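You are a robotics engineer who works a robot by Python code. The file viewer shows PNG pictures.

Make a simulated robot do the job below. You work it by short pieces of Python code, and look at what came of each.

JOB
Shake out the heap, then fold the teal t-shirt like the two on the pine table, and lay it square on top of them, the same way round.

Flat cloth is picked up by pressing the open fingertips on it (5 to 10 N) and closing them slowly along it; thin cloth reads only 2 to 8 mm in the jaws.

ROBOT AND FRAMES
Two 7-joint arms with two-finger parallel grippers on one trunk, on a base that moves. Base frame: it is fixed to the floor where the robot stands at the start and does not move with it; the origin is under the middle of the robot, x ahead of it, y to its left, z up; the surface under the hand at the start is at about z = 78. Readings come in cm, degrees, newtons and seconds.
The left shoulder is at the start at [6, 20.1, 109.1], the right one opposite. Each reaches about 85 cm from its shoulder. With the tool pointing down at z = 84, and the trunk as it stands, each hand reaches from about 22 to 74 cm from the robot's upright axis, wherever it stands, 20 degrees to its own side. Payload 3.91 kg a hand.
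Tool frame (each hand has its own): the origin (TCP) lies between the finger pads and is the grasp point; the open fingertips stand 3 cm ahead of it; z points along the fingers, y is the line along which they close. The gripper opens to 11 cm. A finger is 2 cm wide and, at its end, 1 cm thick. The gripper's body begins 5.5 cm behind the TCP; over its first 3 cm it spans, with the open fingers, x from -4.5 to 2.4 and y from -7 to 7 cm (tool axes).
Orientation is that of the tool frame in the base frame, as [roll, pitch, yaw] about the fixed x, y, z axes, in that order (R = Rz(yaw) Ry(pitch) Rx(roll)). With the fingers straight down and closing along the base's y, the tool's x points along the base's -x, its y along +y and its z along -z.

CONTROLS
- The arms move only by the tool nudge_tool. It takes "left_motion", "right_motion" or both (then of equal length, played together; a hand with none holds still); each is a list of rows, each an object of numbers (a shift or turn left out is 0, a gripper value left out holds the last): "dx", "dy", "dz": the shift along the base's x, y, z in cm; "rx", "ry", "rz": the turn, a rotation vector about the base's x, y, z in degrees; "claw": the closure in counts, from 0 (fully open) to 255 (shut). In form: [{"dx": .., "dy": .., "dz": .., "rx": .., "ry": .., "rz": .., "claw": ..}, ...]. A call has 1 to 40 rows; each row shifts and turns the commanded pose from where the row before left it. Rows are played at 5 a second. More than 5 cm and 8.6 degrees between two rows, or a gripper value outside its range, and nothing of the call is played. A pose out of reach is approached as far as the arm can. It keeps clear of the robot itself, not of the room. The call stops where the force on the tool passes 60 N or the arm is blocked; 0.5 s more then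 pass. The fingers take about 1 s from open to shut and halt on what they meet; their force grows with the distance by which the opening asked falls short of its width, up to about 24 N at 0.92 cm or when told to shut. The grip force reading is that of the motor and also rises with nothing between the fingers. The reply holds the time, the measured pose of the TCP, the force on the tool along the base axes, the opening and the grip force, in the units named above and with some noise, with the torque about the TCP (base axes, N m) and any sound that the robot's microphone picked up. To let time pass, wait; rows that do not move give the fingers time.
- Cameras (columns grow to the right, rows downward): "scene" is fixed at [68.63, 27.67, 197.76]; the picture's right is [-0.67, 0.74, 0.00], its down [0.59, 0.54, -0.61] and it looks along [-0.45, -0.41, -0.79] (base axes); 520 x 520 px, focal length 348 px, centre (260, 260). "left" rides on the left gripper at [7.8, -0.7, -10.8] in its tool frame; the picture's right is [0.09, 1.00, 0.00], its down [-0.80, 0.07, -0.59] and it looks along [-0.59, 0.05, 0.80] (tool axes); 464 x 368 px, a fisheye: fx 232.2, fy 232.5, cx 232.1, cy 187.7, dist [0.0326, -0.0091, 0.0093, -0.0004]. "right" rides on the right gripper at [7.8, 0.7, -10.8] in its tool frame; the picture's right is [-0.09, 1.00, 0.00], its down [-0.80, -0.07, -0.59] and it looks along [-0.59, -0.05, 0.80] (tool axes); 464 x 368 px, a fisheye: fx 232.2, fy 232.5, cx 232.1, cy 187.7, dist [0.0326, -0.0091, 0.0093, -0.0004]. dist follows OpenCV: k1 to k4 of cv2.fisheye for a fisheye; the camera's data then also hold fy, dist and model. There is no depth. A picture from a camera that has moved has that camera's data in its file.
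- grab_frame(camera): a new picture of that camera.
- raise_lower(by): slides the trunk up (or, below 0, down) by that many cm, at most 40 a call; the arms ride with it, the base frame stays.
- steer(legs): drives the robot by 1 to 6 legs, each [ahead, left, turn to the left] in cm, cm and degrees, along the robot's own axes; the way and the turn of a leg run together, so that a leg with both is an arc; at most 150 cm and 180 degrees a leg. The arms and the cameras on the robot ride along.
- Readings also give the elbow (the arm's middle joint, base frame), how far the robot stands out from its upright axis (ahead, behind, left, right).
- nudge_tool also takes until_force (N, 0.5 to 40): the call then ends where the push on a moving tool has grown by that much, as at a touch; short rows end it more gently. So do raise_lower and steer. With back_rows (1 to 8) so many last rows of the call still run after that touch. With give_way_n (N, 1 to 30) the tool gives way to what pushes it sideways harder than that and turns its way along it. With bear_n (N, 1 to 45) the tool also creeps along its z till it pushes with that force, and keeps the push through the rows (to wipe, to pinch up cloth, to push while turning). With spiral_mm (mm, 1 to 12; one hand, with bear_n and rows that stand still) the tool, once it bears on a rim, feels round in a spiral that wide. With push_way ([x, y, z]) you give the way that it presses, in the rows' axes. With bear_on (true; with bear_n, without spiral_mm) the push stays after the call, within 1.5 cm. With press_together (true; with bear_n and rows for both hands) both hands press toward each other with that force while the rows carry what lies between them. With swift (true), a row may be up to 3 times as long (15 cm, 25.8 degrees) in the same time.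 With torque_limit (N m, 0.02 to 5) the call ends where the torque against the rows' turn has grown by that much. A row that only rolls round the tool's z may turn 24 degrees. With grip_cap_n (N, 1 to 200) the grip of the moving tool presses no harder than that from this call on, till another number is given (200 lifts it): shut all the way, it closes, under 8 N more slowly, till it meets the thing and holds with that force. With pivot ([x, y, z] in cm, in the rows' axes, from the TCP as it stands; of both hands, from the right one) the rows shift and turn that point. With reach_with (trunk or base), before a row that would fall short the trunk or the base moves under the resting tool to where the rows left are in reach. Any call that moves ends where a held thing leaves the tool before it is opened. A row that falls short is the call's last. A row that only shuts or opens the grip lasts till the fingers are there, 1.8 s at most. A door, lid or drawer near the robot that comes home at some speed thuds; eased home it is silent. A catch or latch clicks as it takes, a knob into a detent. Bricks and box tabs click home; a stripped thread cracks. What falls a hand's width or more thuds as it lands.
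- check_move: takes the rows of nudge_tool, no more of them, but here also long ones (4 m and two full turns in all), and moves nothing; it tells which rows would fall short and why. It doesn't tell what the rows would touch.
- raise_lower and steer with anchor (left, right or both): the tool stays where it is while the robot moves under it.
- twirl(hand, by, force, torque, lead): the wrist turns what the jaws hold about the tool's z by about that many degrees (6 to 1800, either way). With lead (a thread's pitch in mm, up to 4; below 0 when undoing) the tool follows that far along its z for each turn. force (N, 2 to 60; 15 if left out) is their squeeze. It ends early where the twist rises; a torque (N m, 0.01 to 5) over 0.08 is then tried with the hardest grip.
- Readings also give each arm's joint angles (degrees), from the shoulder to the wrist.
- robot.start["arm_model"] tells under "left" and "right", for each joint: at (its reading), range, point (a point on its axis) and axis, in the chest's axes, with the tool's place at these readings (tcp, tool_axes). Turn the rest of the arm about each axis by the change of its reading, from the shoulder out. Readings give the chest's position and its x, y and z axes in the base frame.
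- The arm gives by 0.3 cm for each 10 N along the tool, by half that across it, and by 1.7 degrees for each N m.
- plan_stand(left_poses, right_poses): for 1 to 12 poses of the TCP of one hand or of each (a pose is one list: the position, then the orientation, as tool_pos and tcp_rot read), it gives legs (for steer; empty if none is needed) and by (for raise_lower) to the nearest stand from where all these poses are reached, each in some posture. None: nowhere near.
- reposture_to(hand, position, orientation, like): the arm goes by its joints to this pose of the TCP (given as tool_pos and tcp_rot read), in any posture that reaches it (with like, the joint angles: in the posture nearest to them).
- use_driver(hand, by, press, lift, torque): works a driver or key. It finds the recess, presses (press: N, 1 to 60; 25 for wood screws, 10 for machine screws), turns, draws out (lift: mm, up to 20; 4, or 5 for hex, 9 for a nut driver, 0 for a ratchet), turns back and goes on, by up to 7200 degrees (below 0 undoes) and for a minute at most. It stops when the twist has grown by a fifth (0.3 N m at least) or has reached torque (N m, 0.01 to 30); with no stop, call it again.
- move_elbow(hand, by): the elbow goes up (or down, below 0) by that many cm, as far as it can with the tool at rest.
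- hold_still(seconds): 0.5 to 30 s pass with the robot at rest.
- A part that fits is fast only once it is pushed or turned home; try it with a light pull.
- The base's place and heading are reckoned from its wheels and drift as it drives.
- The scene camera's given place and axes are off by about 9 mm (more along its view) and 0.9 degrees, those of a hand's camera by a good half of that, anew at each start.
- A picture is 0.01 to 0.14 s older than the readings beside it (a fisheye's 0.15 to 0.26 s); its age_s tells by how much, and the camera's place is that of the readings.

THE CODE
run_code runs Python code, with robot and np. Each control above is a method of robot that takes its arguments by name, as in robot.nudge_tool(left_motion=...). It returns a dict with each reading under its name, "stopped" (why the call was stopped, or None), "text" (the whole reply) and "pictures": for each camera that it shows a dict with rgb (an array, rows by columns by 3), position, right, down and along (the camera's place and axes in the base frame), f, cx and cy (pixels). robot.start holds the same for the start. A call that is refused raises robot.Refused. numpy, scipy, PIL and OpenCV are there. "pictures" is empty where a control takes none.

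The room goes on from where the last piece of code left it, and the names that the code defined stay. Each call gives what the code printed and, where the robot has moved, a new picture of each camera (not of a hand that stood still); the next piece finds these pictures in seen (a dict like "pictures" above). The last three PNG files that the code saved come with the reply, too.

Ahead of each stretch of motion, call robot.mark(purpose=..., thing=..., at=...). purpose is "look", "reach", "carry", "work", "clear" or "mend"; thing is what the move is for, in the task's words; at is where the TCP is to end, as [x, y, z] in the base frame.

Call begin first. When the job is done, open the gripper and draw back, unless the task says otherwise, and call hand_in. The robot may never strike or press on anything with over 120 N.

Request:
begin()

```text
The code runs in /workdir/runs/start0.
clock: 0.0
left_tool_pos: [46.09, 17.72, 109.65]
left_tcp_rot: [-180.0, 0.0, 180.0]
left_ft_force: [0.0, 0.0, 0.0]
left_wrist_torque: [0.0, 0.0, 0.0]
left_grip_width: 11.0
left_finger_force: 0.0
left_joint angles: [-14.4, 21.5, -1.2, 91.9, -20.0, 72.4, 20.3]
left_elbow: [18.0, 28.0, 139.7]
right_tool_pos: [37.58, -24.01, 106.28]
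right_tcp_rot: [-180.0, 0.0, -180.0]
right_ft_force: [0.0, 0.0, 0.0]
right_wrist_torque: [0.0, 0.0, 0.0]
right_grip_width: 11.0
right_finger_force: 0.0
right_joint angles: [-7.6, 7.5, -3.4, 112.3, -22.0, 63.5, 14.8]
right_elbow: [10.4, -31.1, 140.8]
trunk travel left (down, up): [-53.5, 5.5]
robot x, y, heading: [0.02, -0.07, 0.0]
stands out: [51.0, 29.0, 35.0, 38.0]
chest position: [0.17, -0.02, 109.06]
chest axes: [[1.0, 0.0, -0.0016], [0.0, 1.0, 0.0002], [0.0016, -0.0002, 1.0]]
at 0 s; pictures: scene, right, left
```

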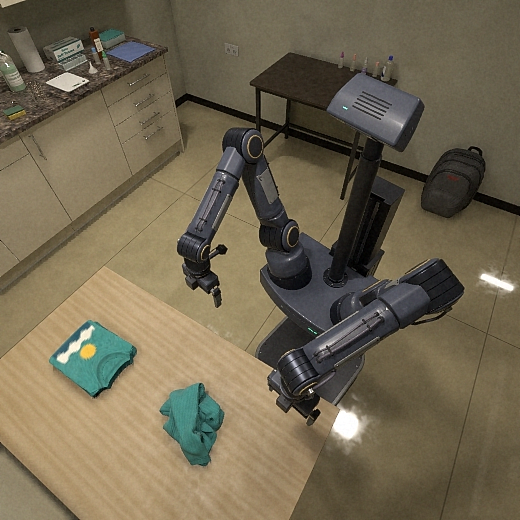

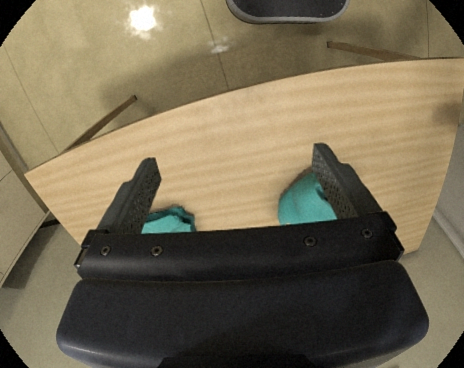

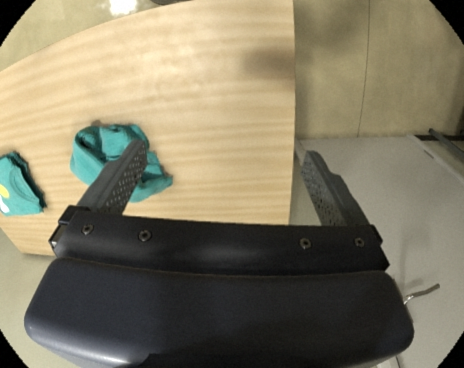

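```python
import cv2, json
from PIL import Image
from scipy.spatial.transform import Rotation as Rot
P=robot.start['pictures']
for k,v in P.items():
    print(k,{a:(b if a!='rgb' else b.shape) for a,b in v.items()})
print([k for k in robot.start])
print(robot.start['arm_model'])
def save(name,rgb,s=1):
    if s!=1: rgb=cv2.resize(rgb,None,fx=s,fy=s,interpolation=cv2.INTER_CUBIC)
    Image.fromarray(rgb).save(name)
def ray(p,u,v):
    if 'dist' in p and p.get('dist') is not None:
        K=np.array([[p['f'],0,p['cx']],[0,p.get('fy',p['f']),p['cy']],[0,0,1.]])
        xy=cv2.fisheye.undistortPoints(np.array([[[u,v]]],float),K,np.array(p['dist'],float))[0,0]
    else: xy=[(u-p['cx'])/p['f'],(v-p['cy'])/p['f']]
    d=np.array(p['right'])*xy[0]+np.array(p['down'])*xy[1]+np.array(p['along'])
    return d/np.linalg.norm(d)
def bp(p,u,v,z=78):
    d=ray(p,u,v);o=np.array(p['position']);return o+d*(z-o[2])/d[2]
def proj(p,X):
    X=np.asarray(X,float).reshape(-1,3)-np.array(p['position'])
    M=np.array([p['right'],p['down'],p['along']]);c=X@np.linalg.inv(M)
    if 'dist' in p and p.get('dist') is not None:
        r=np.hypot(c[:,0],c[:,1])+1e-9;th=np.arctan2(r,c[:,2]);k=p['dist']
        td=th*(1+k[0]*th**2+k[1]*th**4+k[2]*th**6+k[3]*th**8)
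        return np.stack([p['f']*td*c[:,0]/r+p['cx'],p.get('fy',p['f'])*td*c[:,1]/r+p['cy']],1)
    return np.stack([p['f']*c[:,0]/c[:,2]+p['cx'],p['f']*c[:,1]/c[:,2]+p['cy']],1)
def top(p,x0=10,x1=110,y0=-80,y1=40,z=78,s=8,grid=10,rgb=None):
    # picture up = +x, picture left = +y
    xs=x1-(np.arange(int((x1-x0)*s))+.5)/s; ys=y1-(np.arange(int((y1-y0)*s))+.5)/s
    Y,X=np.meshgrid(ys,xs)
    uv=proj(p,np.stack([X,Y,np.full_like(X,z)],-1)).reshape(X.shape+(2,)).astype(np.float32)
    im=cv2.remap(p['rgb'] if rgb is None else rgb,uv[...,0],uv[...,1],cv2.INTER_CUBIC)
    if grid:
        ov=im.copy()
        for x in range(int(np.ceil(x0/grid)*grid),int(x1)+1,grid):
            r=int((x1-x)*s);cv2.line(ov,(0,r),(im.shape[1],r),(255,255,255),1);cv2.putText(im,str(x),(2,r-2),0,.45,(255,0,0),1);cv2.putText(ov,str(x),(2,r-2),0,.45,(255,0,0),1)
        for y in range(int(np.ceil(y0/grid)*grid),int(y1)+1,grid):
            c=int((y1-y)*s);cv2.line(ov,(c,0),(c,im.shape[0]),(255,255,255),1);cv2.putText(im,str(y),(c+2,12),0,.45,(255,0,0),1);cv2.putText(ov,str(y),(c+2,12),0,.45,(255,0,0),1)
        im=cv2.addWeighted(im,.72,ov,.28,0)
    return im
def avg(cam,n=8):
    fs=[robot.grab_frame(camera=cam)['pictures'][cam] for i in range(n)]
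    p=dict(fs[-1]);p['rgb']=np.mean([f['rgb'].astype(float) for f in fs],0).round().astype(np.uint8);return p
S0=avg('scene')
save('a.png',top(S0,10,120,-90,40))
save('b.png',S0['rgb'][290:490,30:250],5)
```

```text
scene {'position': array([ 68.63,  27.67, 197.76]), 'right': array([-0.674 ,  0.7388,  0.    ]), 'down': array([ 0.5866,  0.5352, -0.6079]), 'along': array([-0.4491, -0.4097, -0.7941]), 'f': 348.1, 'cx': 260.0, 'cy': 260.0, 'age_s': 0.05, 'rgb': (520, 520, 3)}
right {'position': array([ 29.86, -23.21, 117.15]), 'right': array([ 8.820e-02,  9.961e-01, -6.000e-04]), 'down': array([ 0.8009, -0.0706,  0.5947]), 'along': array([ 0.5923, -0.0528, -0.804 ]), 'f': 232.2, 'cx': 232.1, 'cy': 187.7, 'fy': 232.5, 'dist': array([ 0.0326, -0.0091,  0.0093, -0.0004]), 'model': 'fisheye', 'age_s': 0.199, 'rgb': (368, 464, 3)}
left {'position': array([ 38.48,  16.83, 120.47]), 'right': array([-8.820e-02,  9.961e-01,  3.000e-04]), 'down': array([0.8016, 0.0708, 0.5938]), 'along': array([ 0.5915,  0.0526, -0.8046]), 'f': 232.2, 'cx': 232.1, 'cy': 187.7, 'fy': 232.5, 'dist': array([ 0.0326, -0.0091,  0.0093, -0.0004]), 'model': 'fisheye', 'age_s': 0.195, 'rgb': (368, 464, 3)}
['stopped', 'text', 'clock', 'left_tool_pos', 'left_tcp_rot', 'left_ft_force', 'left_wrist_torque', 'left_grip_width', 'left_finger_force', 'left_joint angles', 'left_elbow', 'right_tool_pos', 'right_tcp_rot', 'right_ft_force', 'right_wrist_torque', 'right_grip_width', 'right_finger_force', 'right_joint angles', 'right_elbow', 'trunk travel left (down, up)', 'robot x, y, heading', 'stands out', 'chest position', 'chest axes', 'pictures', 'arm_model']
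{'left': {'at': [-14.35, 21.5, -1.24, 91.9, -20.04, 72.37, 20.29], 'range': [[-129.0, 129.0], [-84.0, 118.0], [-147.0, 147.0], [2.0, 152.0], [-164.0, 164.0], [-115.0, 115.0], [-172.0, 172.0]], 'point': [[5.85, 14.64, -15.09], [5.83, 20.16, 0.03], [9.42, 22.53, 9.21], [17.79, 28.06, 30.64], [26.72, 24.76, 27.64], [45.7, 17.76, 21.25], [45.72, 17.76, 14.25]], 'axis': [[-0.0015, 0.3431, 0.9393], [0.2484, 0.91, -0.332], [-0.3537, -0.2338, -0.9057], [0.2288, 0.9172, -0.3262], [-0.8947, 0.3302, 0.3008], [0.3464, 0.9381, 0.0006], [-0.0022, 0.0002, 1.0]], 'slides': [False, False, False, False, False, False, False], 'tcp': [45.75, 17.76, 0.75], 'tool_axes': [[-1.0, -0.0004, -0.0022], [-0.0004, 1.0, -0.0002], [0.0022, -0.0002, -1.0]]}, 'right': {'at': [-7.64, 7.49, -3.37, 112.3, -22.02, 63.46, 14.76], 'range': [[-129.0, 129.0], [-84.0, 118.0], [-147.0, 147.0], [2.0, 152.0], [-164.0, 164.0], [-115.0, 115.0], [-172.0, 172.0]], 'point': [[5.85, -14.61, -15.08], [5.83, -20.12, 0.03], [7.13, -23.4, 9.54], [10.15, -31.06, 31.72], [18.8, -28.79, 27.29], [37.18, -23.96, 17.87], [37.21, -23.96, 10.87]], 'axis': [[0.0015, 0.3428, -0.9394], [-0.1334, 0.9311, 0.3395], [0.1277, -0.3236, 0.9376], [-0.0753, 0.9394, 0.3345], [0.8666, 0.2276, -0.4441], [-0.2548, 0.967, -0.0015], [0.0033, -0.0007, -1.0]], 'slides': [False, False, False, False, False, False, False], 'tcp': [37.25, -23.97, -2.63], 'tool_axes': [[-1.0, 0.0, -0.0033], [0.0, 1.0, -0.0007], [0.0033, -0.0007, -1.0]]}}
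at 0 s; pictures: a.png, b.png
```

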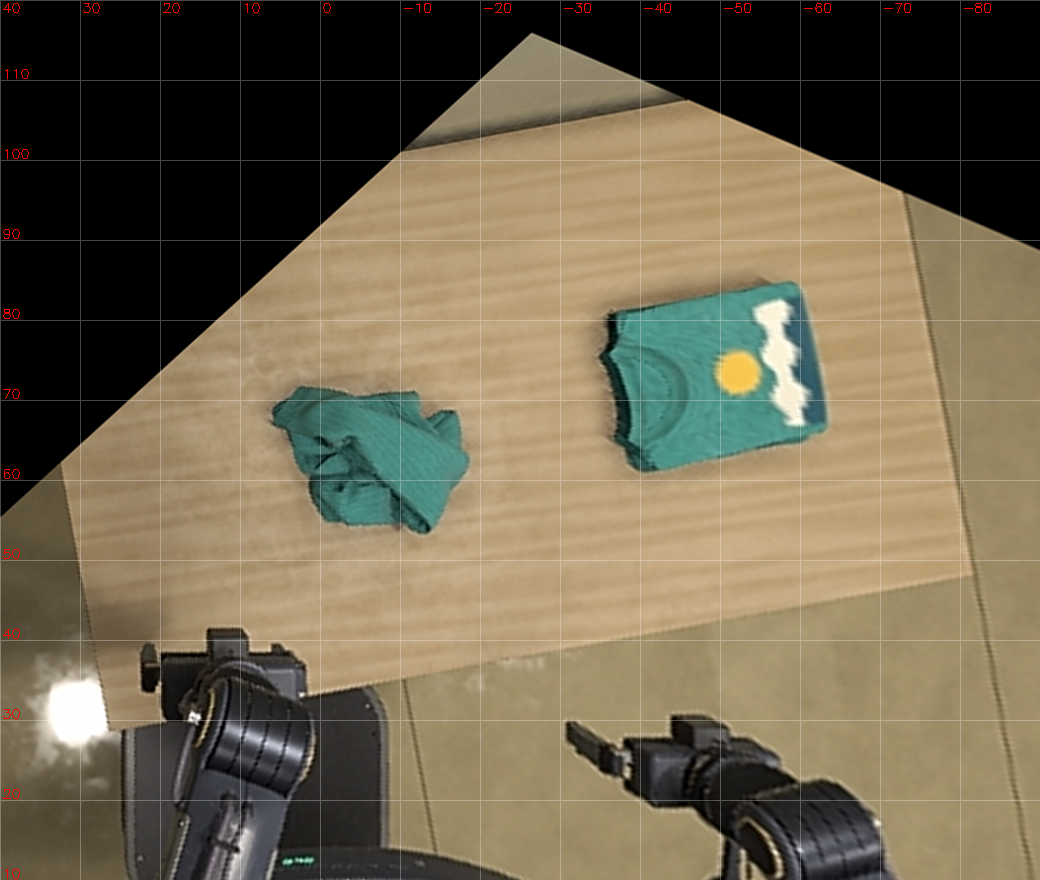

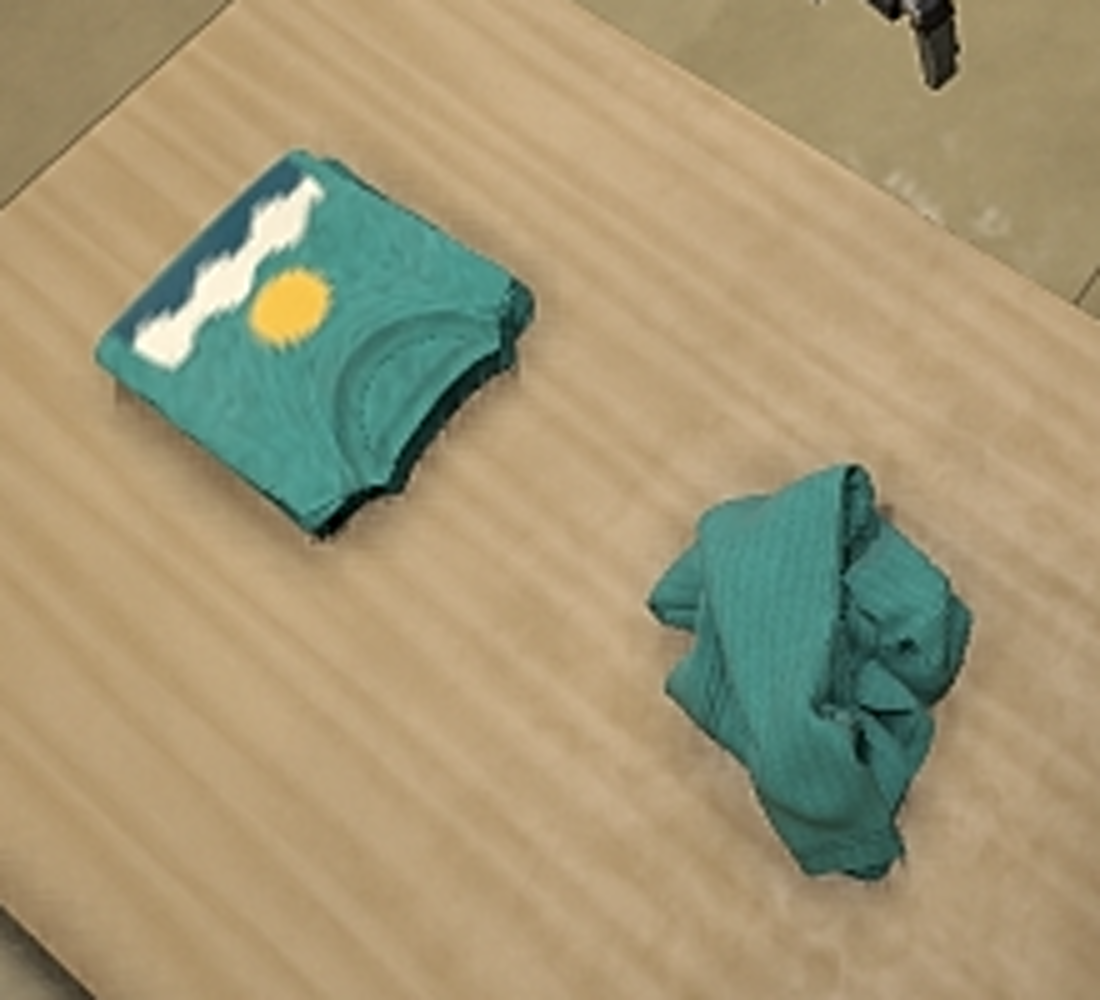

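```python
L0=avg('left');R0=avg('right')
save('a.png',L0['rgb'][100:240,0:200],6)
save('b.png',R0['rgb'][150:250,120:350],5)
g=S0['rgb'][310:410,40:145].astype(float)
save('c.png',np.clip((g/255)**.8*330-30,0,255).astype(np.uint8),10)
```

```text
at 0 s; pictures: a.png, b.png, c.png
```

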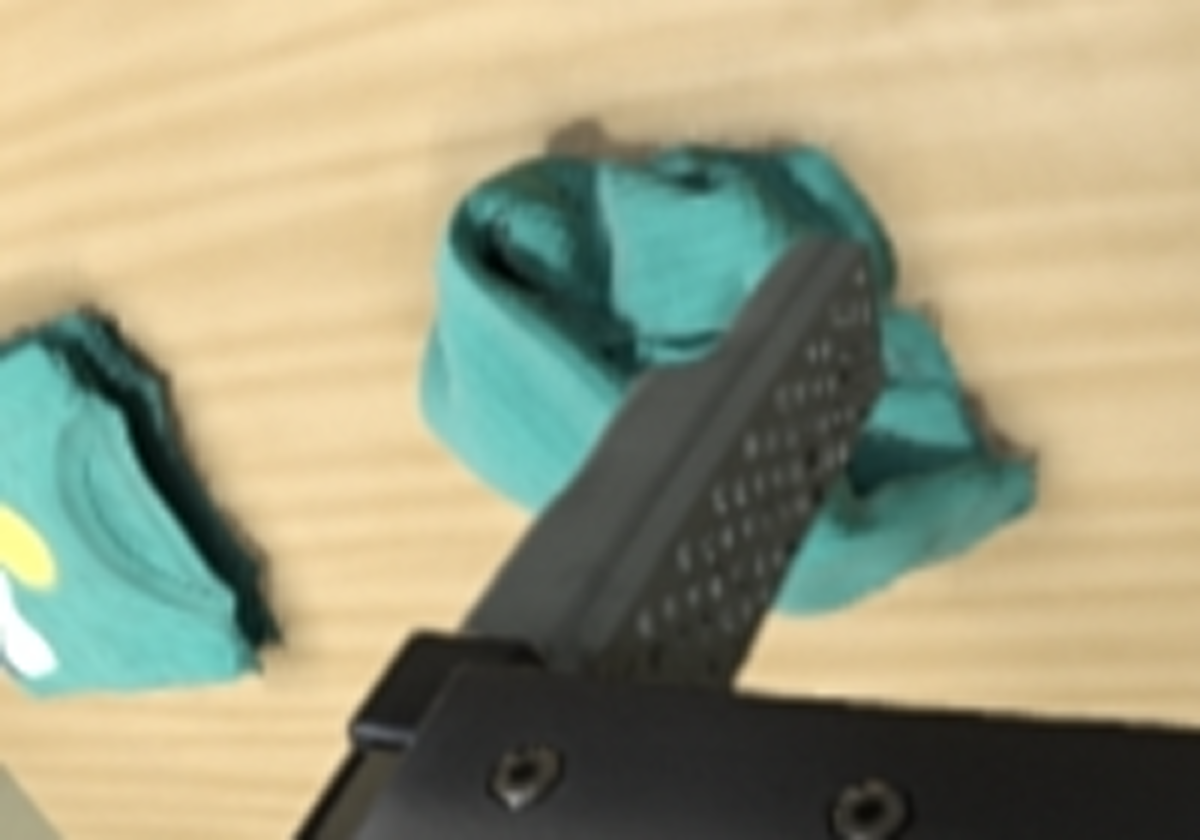

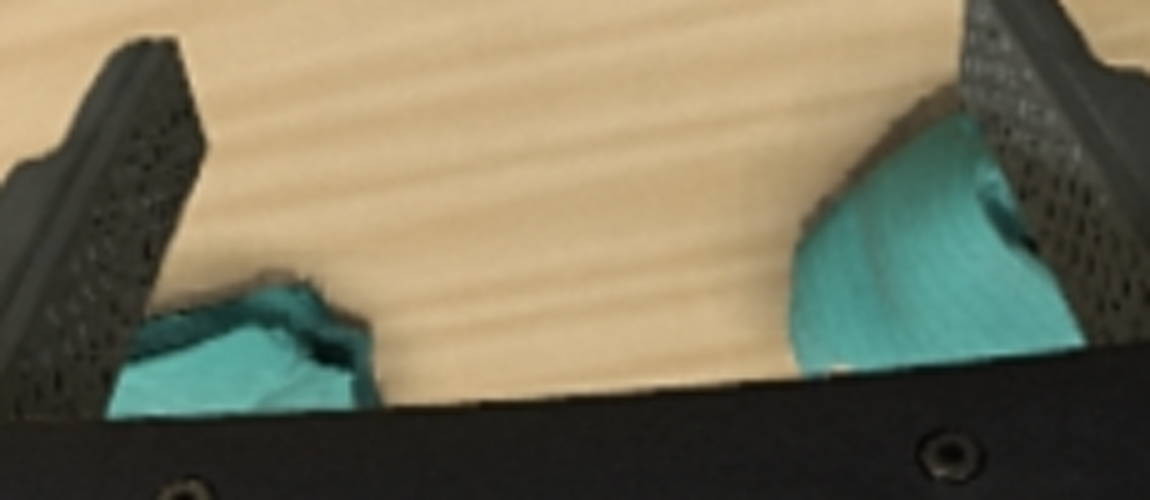

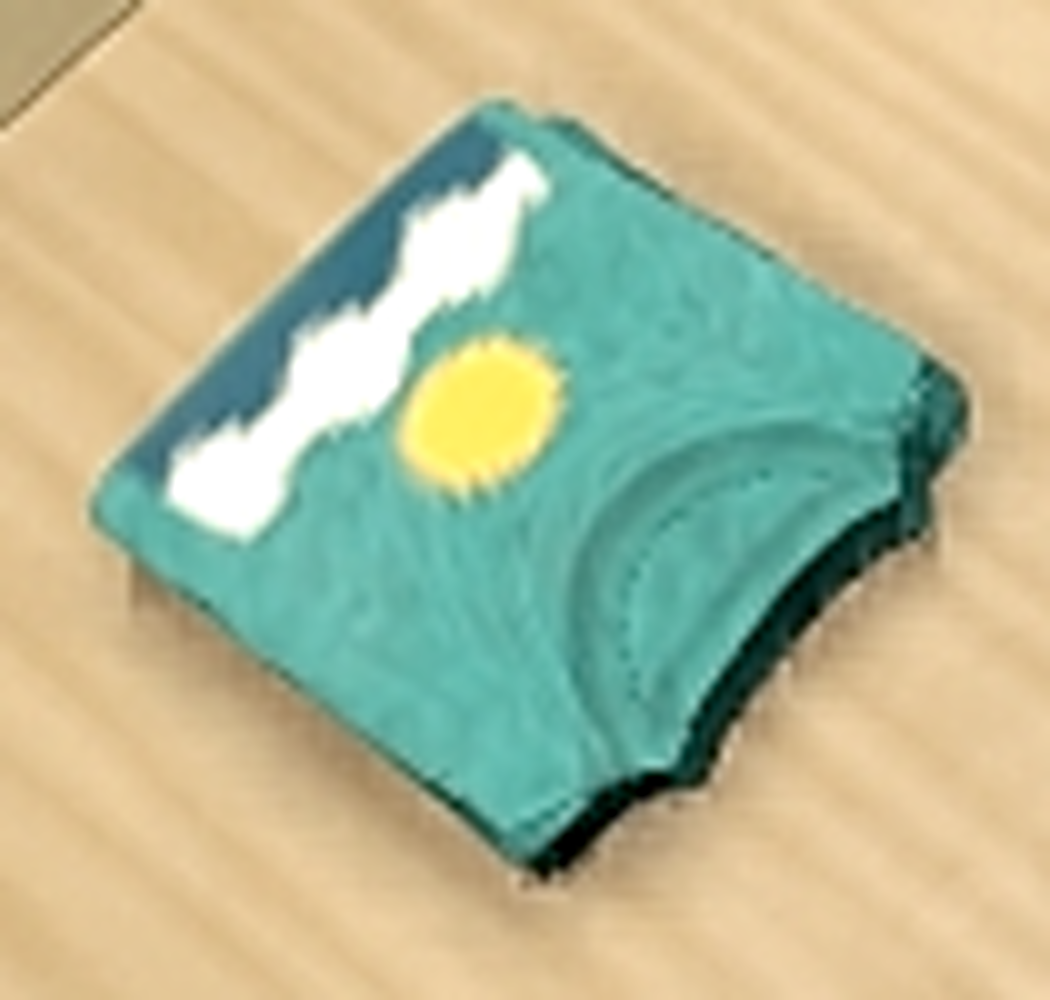

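```python
save('a.png',top(L0,10,120,-90,40))
save('b.png',top(R0,10,120,-90,40))
def tri(obs):
    A=np.zeros((3,3));b=np.zeros(3)
    for p,u,v in obs:
        d=ray(p,u,v);M=np.eye(3)-np.outer(d,d);A+=M;b+=M@np.array(p['position'])
    X=np.linalg.solve(A,b)
    return X.round(1),[round(float(np.linalg.norm(np.cross(ray(p,u,v),X-p['position']))),2) for p,u,v in obs]
print(tri([(S0,40+515/10-.5,310+855/10-.5),(L0,255/6-.5,100+665/6-.5)]))
print(tri([(S0,40+920/10-.5,310+365/10-.5),(L0,35/6-.5,100+345/6-.5),(R0,120+258/5-.5,150+328/5-.5)]))
print(tri([(S0,30+850/5-.5,290+465/5-.5),(L0,560/6-.5,100+160/6-.5)]))
print(tri([(S0,30+890/5-.5,290+875/5-.5),(L0,1035/6-.5,100+465/6-.5)]))
im=S0['rgb'].copy()
for h in ['left','right']:
    t=np.array(robot.start[h+'_tool_pos'])
    print(h,proj(S0,[t+[0,5.9,-3],t+[0,-5.9,-3]]))
c=cv2.resize(im[250:440,170:340],None,fx=6,fy=6,interpolation=cv2.INTER_CUBIC)
for h in ['left','right']:
    t=np.array(robot.start[h+'_tool_pos'])
    for q in proj(S0,[t+[0,5.9,-3],t+[0,-5.9,-3]]):
        cv2.circle(c,(int((q[0]-170+.5)*6),int((q[1]-250+.5)*6)),4,(255,0,0),1)
save('c.png',c)
```

```text
(array([ 80.7, -35.8,  81. ]), [0.09, 0.09])
(array([ 61.7, -39.2,  82.5]), [0.27, 0.19, 0.41])
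(array([ 54.7, -11.8,  79.9]), [1.52, 1.52])
(array([68.3,  5.9, 77.4]), [0.15, 0.15])
left [[310.47087149 425.48804702]
 [273.61716504 391.78421671]]
right [[218.32776007 307.55919346]
 [193.15705775 285.98560949]]
at 0 s; pictures: a.png, b.png, c.png
```

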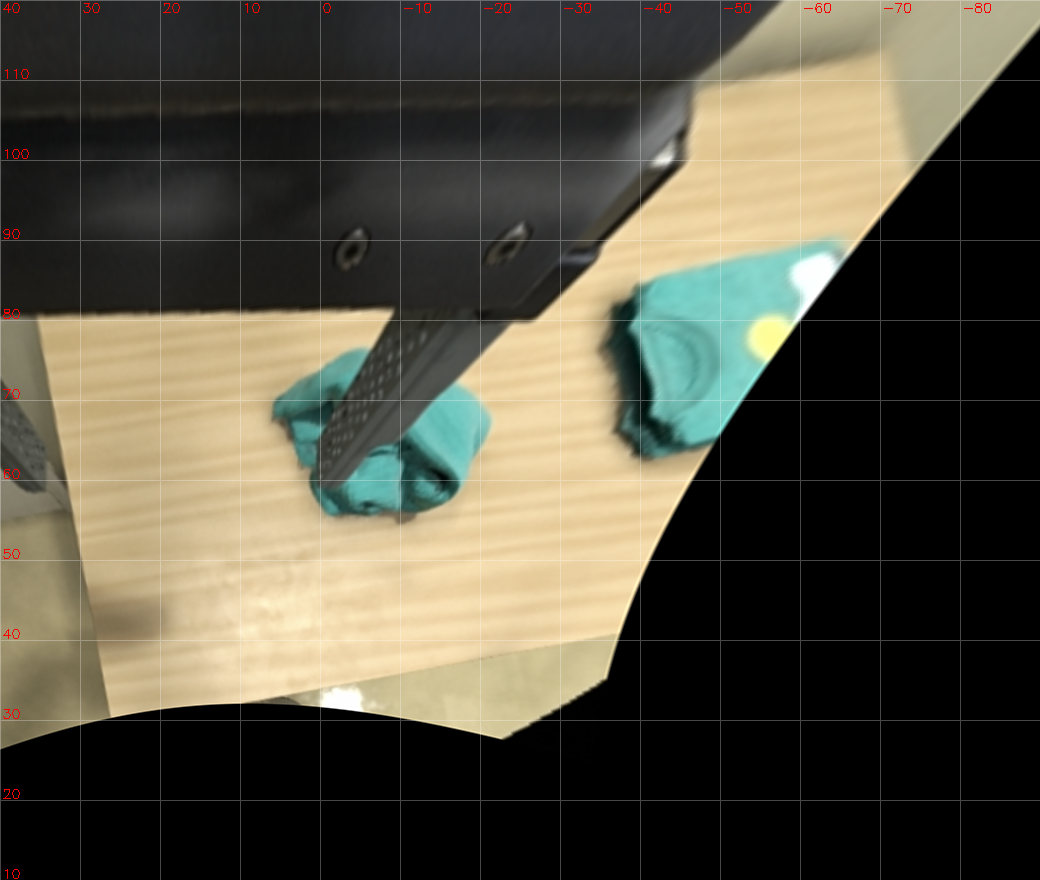

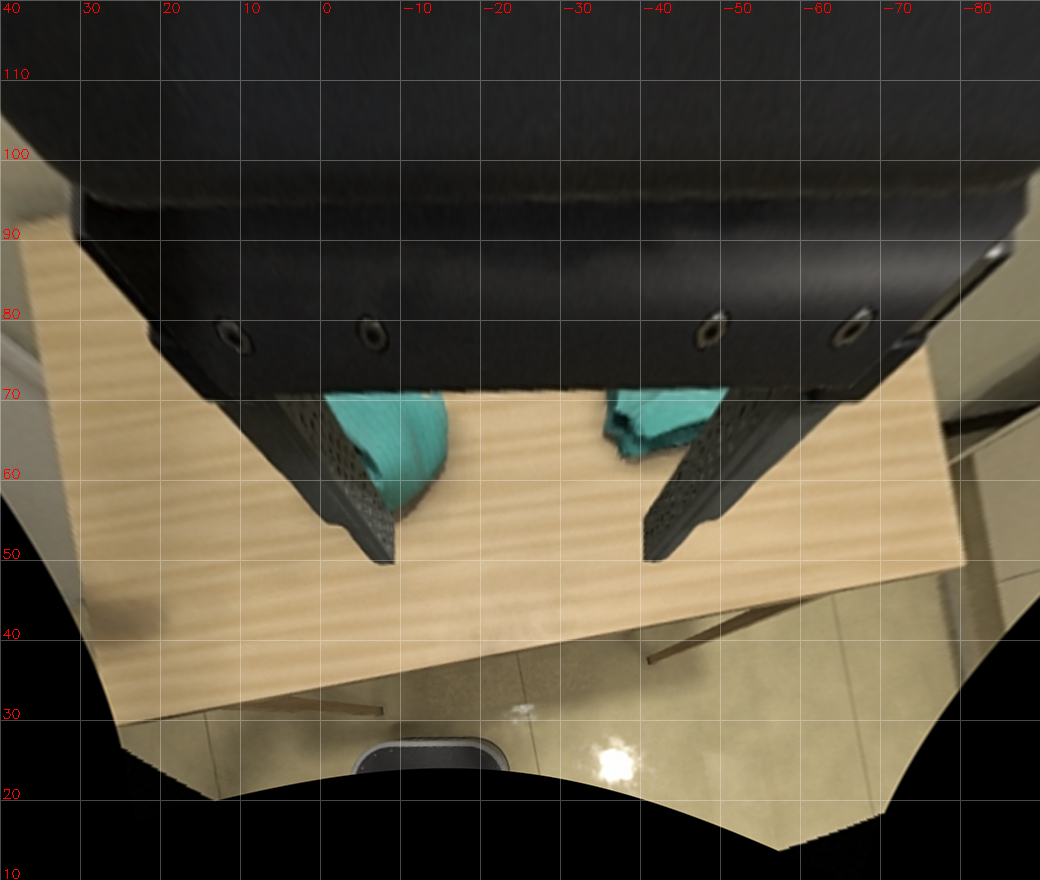

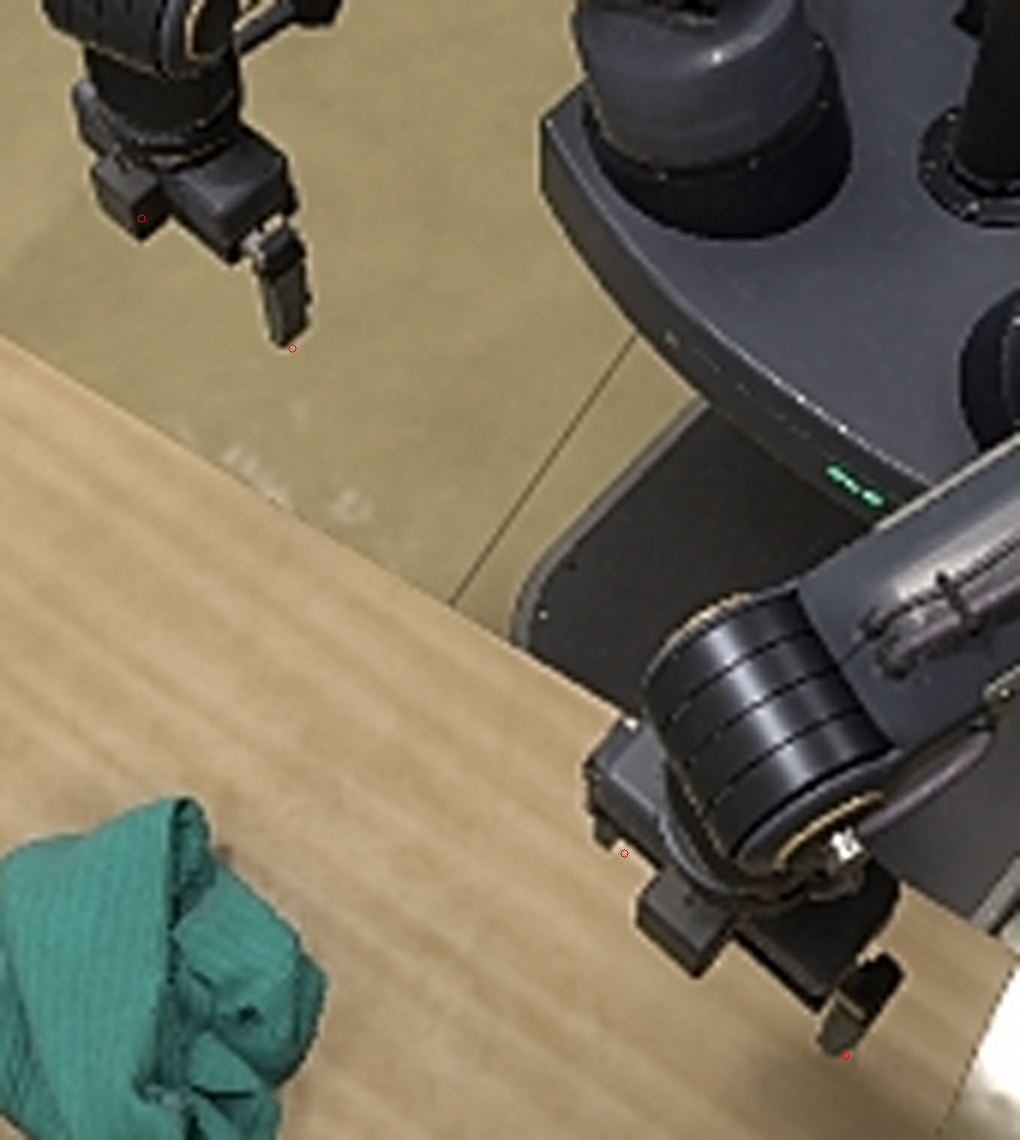

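```python
TH=10.4
RT=Rot.from_euler('z',TH,degrees=True).as_matrix()
OT=np.array([28.7,26.3,0])+RT@np.array([0,-35,0])
def T2B(p): return OT+RT@np.asarray(p,float)
def B2T(p): return RT.T@(np.asarray(p,float)-OT)
RD=np.diag([-1.,1,-1])
def ori(yaw=0,tilt=0,roll=0,spin=0):
    # table frame; tilt>0: fingers point forward (along yaw); roll>0: fingers point to the left; spin about the tool's own axis
    return Rot.from_euler('z',yaw,degrees=True).as_matrix()@Rot.from_euler('y',-tilt,degrees=True).as_matrix()@Rot.from_euler('x',roll,degrees=True).as_matrix()@Rot.from_euler('z',spin,degrees=True).as_matrix()@RD
ST=dict(robot.start)
CL={'left':0,'right':0}
def upd(r,show=True):
    for k,v in r.items():
        if k not in('pictures',): ST[k]=v
    if show:
        print('t',r.get('clock'),'stopped',r.get('stopped'))
        for h in('left','right'):
            if h+'_tool_pos' in r:
                p,R=pose(h)
                print(' ',h,'T',p.round(1),'z',R[:,2].round(2),'y',R[:,1].round(2),'F',r.get(h+'_ft_force'),'w',r.get(h+'_grip_width'),'gf',r.get(h+'_finger_force'),'q',r.get(h+'_joint angles'))
    return r
def pose(h):
    return B2T(ST[h+'_tool_pos']),RT.T@Rot.from_euler('xyz',ST[h+'_tcp_rot'],degrees=True).as_matrix()
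def camT(p):
    q=dict(p);q['position']=B2T(p['position'])
    for k in('right','down','along'):q[k]=RT.T@np.array(p[k])
    return q
robot.mark(purpose='reach',thing='the heap (teal t-shirt)',at=[55,5,109.6])
r=upd(robot.steer(legs=[[10.6,-13.0,TH]]))
print(r['text'])
```

```text
t 1.8 stopped None
  left T [ 22.4  18.4 109.6] z [-0. -0. -1.] y [ 0.  1. -0.] F [-0.1, -0.2, -0.2] w 11.0 gf 0.1 q [-14.3, 21.6, -1.2, 91.8, -20.0, 72.4, 20.3]
  right T [ 13.9 -23.3 106.2] z [-0. -0. -1.] y [ 0.  1. -0.] F [0.0, -0.4, 0.4] w 11.0 gf 0.1 q [-7.6, 7.5, -3.4, 112.3, -22.0, 63.5, 14.7]
clock: 1.8
left_tool_pos: [53.73, 14.02, 109.61]
left_tcp_rot: [-180.0, -0.2, -169.6]
left_ft_force: [-0.1, -0.2, -0.2]
left_wrist_torque: [0.02, -0.02, -0.01]
left_grip_width: 11.0
left_finger_force: 0.1
left_joint angles: [-14.3, 21.6, -1.2, 91.8, -20.0, 72.4, 20.3]
left_elbow: [24.2, 19.1, 139.7]
right_tool_pos: [52.9, -28.56, 106.24]
right_tcp_rot: [-180.0, -0.1, -169.6]
right_ft_force: [0.0, -0.4, 0.4]
right_wrist_torque: [0.05, 0.0, 0.0]
right_grip_width: 11.0
right_finger_force: 0.1
right_joint angles: [-7.6, 7.5, -3.4, 112.3, -22.0, 63.5, 14.7]
right_elbow: [27.4, -40.4, 140.8]
trunk travel left (down, up): [-53.5, 5.5]
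robot x, y, heading: [11.89, -11.9, 10.6]
stands out: [51.0, 29.0, 35.0, 38.0]
chest position: [11.75, -11.73, 109.06]
chest axes: [[0.9835, 0.1811, -0.0018], [-0.1811, 0.9835, 0.0004], [0.0019, -0.0001, 1.0]]
at 2 s; pictures: scene, right, left
```

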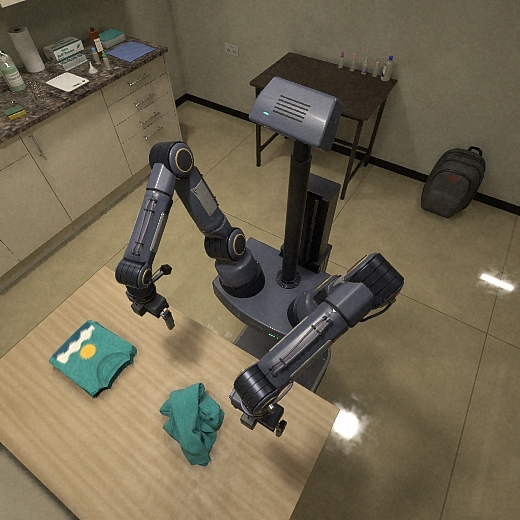

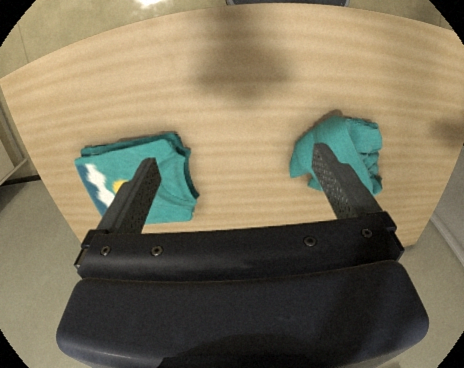

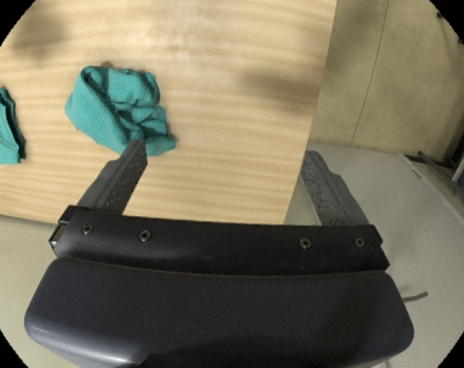

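```python
S1=camT(avg('scene'));L1=camT(avg('left'));R1=camT(avg('right'))
save('a.png',L1['rgb'][55:170,55:190],8)
save('b.png',np.vstack([R1['rgb'][100:230,65:215],R1['rgb'][95:205,260:410]]),6)
save('c.png',np.hstack([top(p,10,45,-20,15,z=79,s=12,grid=5) for p in (S1,L1,R1)]))
```

```text
at 2 s; pictures: a.png, b.png, c.png
```

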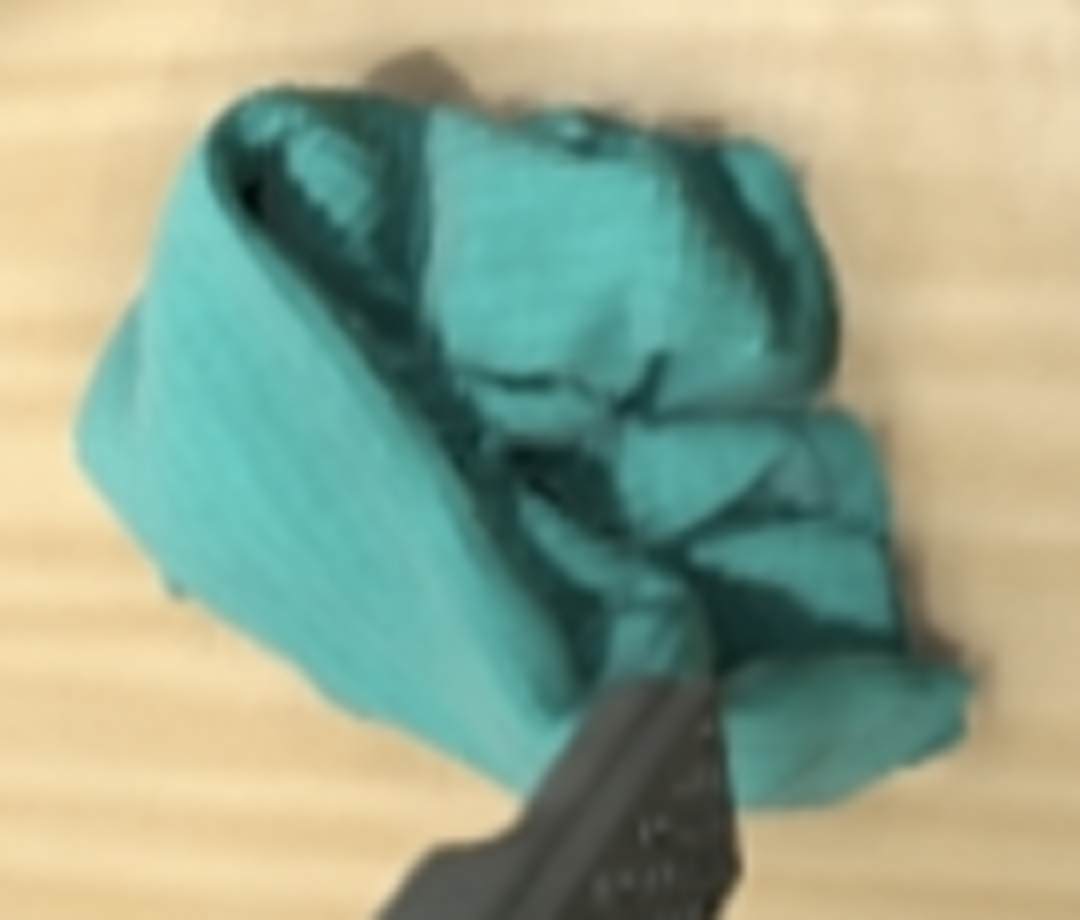

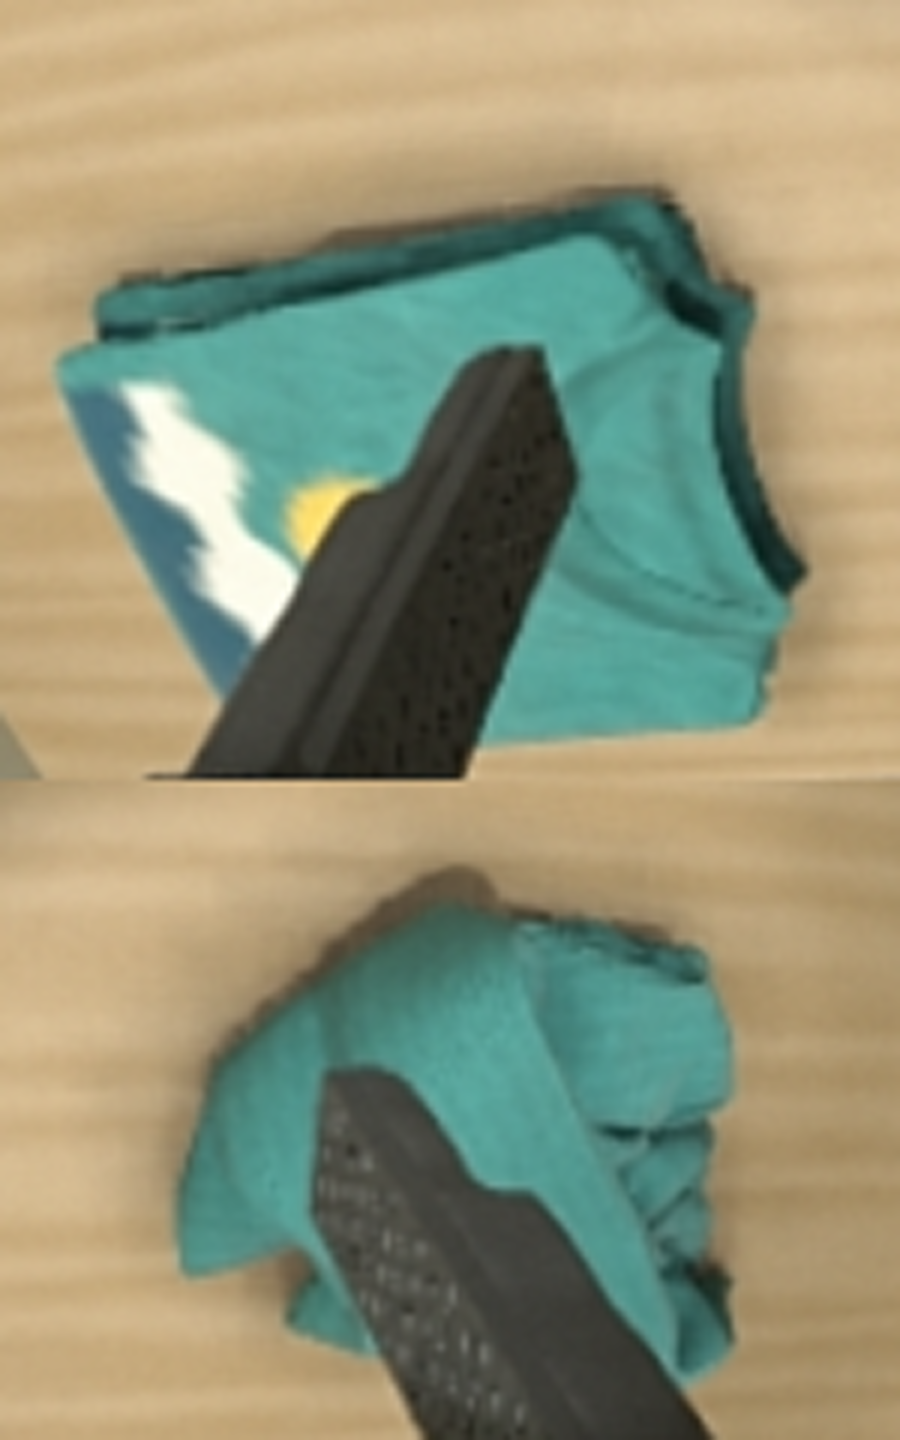

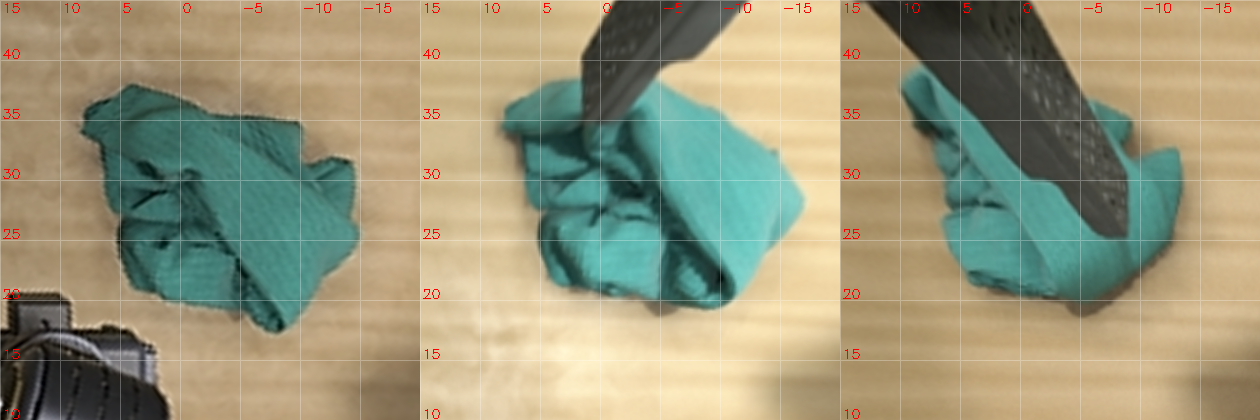

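```python
from scipy.interpolate import PchipInterpolator, CubicSpline
from scipy.spatial.transform import Slerp
def claw(w): return int(round(np.clip(255*(1-w/11.),0,255)))
def mkrows(h,P,Rs,C):
    p0,R0_=pose(h);rows=[]
    for p,R,c in zip(P,Rs,C):
        d=RT@(p-p0);rv=RT@Rot.from_matrix(R@R0_.T).as_rotvec(degrees=True)
        rows.append(dict(dx=float(d[0]),dy=float(d[1]),dz=float(d[2]),rx=float(rv[0]),ry=float(rv[1]),rz=float(rv[2]),claw=int(round(c))))
        p0,R0_=p,R
    return rows
def curve(h,wps,knots=None):
    p,R=pose(h);Ps=[p];Rs=[R];Cs=[CL[h]]
    for w in wps:
        w=list(w)+[None]*(3-len(w))
        Ps.append(Ps[-1] if w[0] is None else np.array(w[0],float));Rs.append(Rs[-1] if w[1] is None else w[1]);Cs.append(Cs[-1] if w[2] is None else w[2])
    seg=[max(np.linalg.norm(Ps[i+1]-Ps[i]),np.degrees(Rot.from_matrix(Rs[i+1]@Rs[i].T).magnitude())*.55,.3) for i in range(len(wps))]
    return np.array(Ps),Rs,np.array(Cs,float),np.array(seg)
def plan(left=None,right=None,v=3.5,ease=True,lin=False,hold=0,n=None):
    H={h:curve(h,w) for h,w in(('left',left),('right',right)) if w}
    same=len(H)==2 and len(left)==len(right)
    if same: sg=np.maximum(H['left'][3],H['right'][3])
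    tot=sg.sum() if same else max(c[3].sum() for c in H.values())
    N=n or max(2,int(np.ceil(tot/v))+(2 if ease else 0))
    while True:
        w=np.ones(N)
        if ease and N>=5: w[0]=w[-1]=.35;w[1]=w[-2]=.75
        s=np.clip(np.cumsum(w)/w.sum(),0,1);out={};ok=True
        for h,(Ps,Rs,Cs,seg) in H.items():
            k=np.r_[0,np.cumsum(sg if same else seg)];k/=k[-1]
            Pp=np.stack([np.interp(s,k,Ps[:,i]) for i in range(3)],1) if lin else PchipInterpolator(k,Ps)(s)
            rows=mkrows(h,Pp,Slerp(k,Rot.from_matrix(np.array(Rs)))(s).as_matrix(),np.interp(s,k,Cs))
            for r in rows:
                if np.linalg.norm([r['dx'],r['dy'],r['dz']])>4.95 or np.linalg.norm([r['rx'],r['ry'],r['rz']])>8.5: ok=False
            out[h+'_motion']=rows+[dict(claw=rows[-1]['claw'])]*hold
        if ok: return out
        N+=1
def chk(pl):
    n=len(next(iter(pl.values())))
    if n>40: pl={k:merge(v) for k,v in pl.items()}
    t=robot.check_move(**pl)['text'];print(n,'rows:',t);return t
def merge(rows):
    o=[]
    for i in range(0,len(rows),2):
        g=rows[i:i+2];R=Rot.identity()
        for r in g:R=Rot.from_rotvec([r.get(k,0) for k in('rx','ry','rz')],degrees=True)*R
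        rv=R.as_rotvec(degrees=True)
        o.append(dict(**{k:float(sum(r.get(k,0) for r in g)) for k in('dx','dy','dz')},rx=rv[0],ry=rv[1],rz=rv[2]))
    return o
def run(pl,show=True,**kw):
    n=len(next(iter(pl.values())))
    for i in range(0,n,40):
        r=robot.nudge_tool(**{k:v[i:i+40] for k,v in pl.items()},**kw)
        for k,v in pl.items():
            cs=[x['claw'] for x in v[i:i+40] if 'claw' in x]
            if cs: CL[k[:-7]]=cs[-1]
        upd(r,show)
        extra=[l for l in r['text'].split('\n') if not any(l.startswith(x) for x in('left_','right_','clock','trunk travel','robot x','stands out','chest '))]
        if extra: print('  >>',extra)
        if r['stopped']: break
    return r
def mark(purpose,thing,atT): robot.mark(purpose=purpose,thing=thing,at=[round(float(x),1) for x in T2B(atT)])
pl=plan(right=[([32,-13,95],ori(0),claw(8))])
chk(pl)
mark('reach','corner of the teal t-shirt in the heap',[32,-13,81])
run(pl)
R2=camT(avg('right',4))
save('a.png',R2['rgb'][0:250,100:440],3.5)
```

```text
9 rows: every row is in reach
t 4.7 stopped None
  left T [ 22.4  18.5 109.6] z [-0. -0. -1.] y [-0.  1. -0.] F [-0.1, 0.0, 0.0] w 11.0 gf 0.0 q [-14.4, 21.4, -1.2, 92.0, -20.0, 72.4, 20.3]
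  right T [ 31.8 -13.1  95.2] z [ 0.  0. -1.] y [-0.  1.  0.] F [-0.2, -0.2, 0.2] w 8.12 gf 0.1 q [-10.8, 47.6, -2.1, 79.2, -21.4, 58.2, 21.4]
  >> ["right joints allow a turn about the tool's z of: [200.0, -210.0]"]
at 5 s; pictures: scene, right, a.png
```

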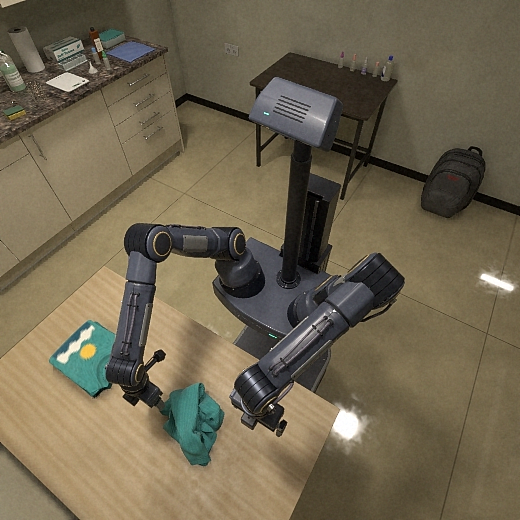

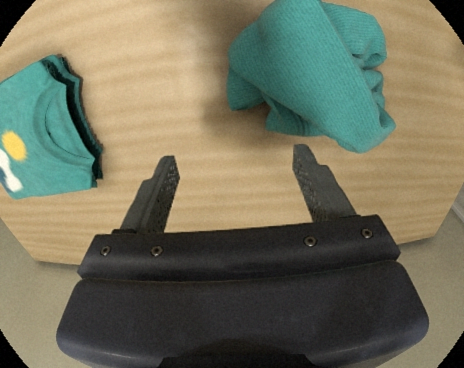

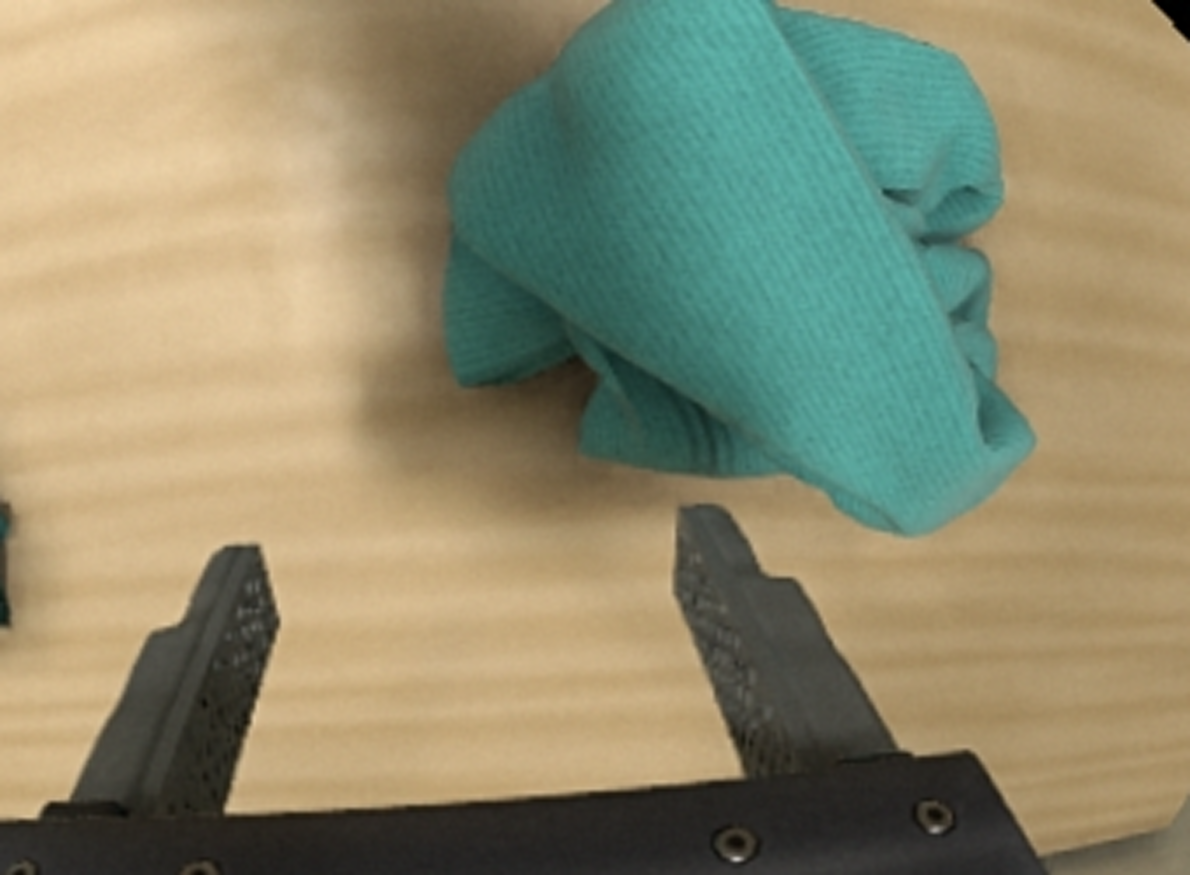

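```python
print(tri([(R2,232.4,109.5),(S1,159.1,410.5),(R1,290.3,177)]))
print(tri([(R2,232.4,109.5),(R1,290.3,177)]))
print(tri([(R2,266.1,129.5),(S1,163,427),(R1,307.5,184.5)]))
print(tri([(R2,266.1,129.5),(R1,307.5,184.5)]))
save('a.png',np.hstack([top(p,15,45,-25,5,z=79.5,s=14,grid=5) for p in (S1,R2,R1)]))
save('b.png',R2['rgb'][30:210,0:130],6)
```

```text
(array([ 31.7, -13.3,  80.7]), [0.51, 0.29, 0.31])
(array([ 32.7, -13. ,  78.8]), [0.08, 0.08])
(array([34.7, -9.4, 79.8]), [0.5, 0.23, 0.41])
(array([36.2, -8.7, 77.1]), [0.07, 0.07])
at 5 s; pictures: a.png, b.png
```

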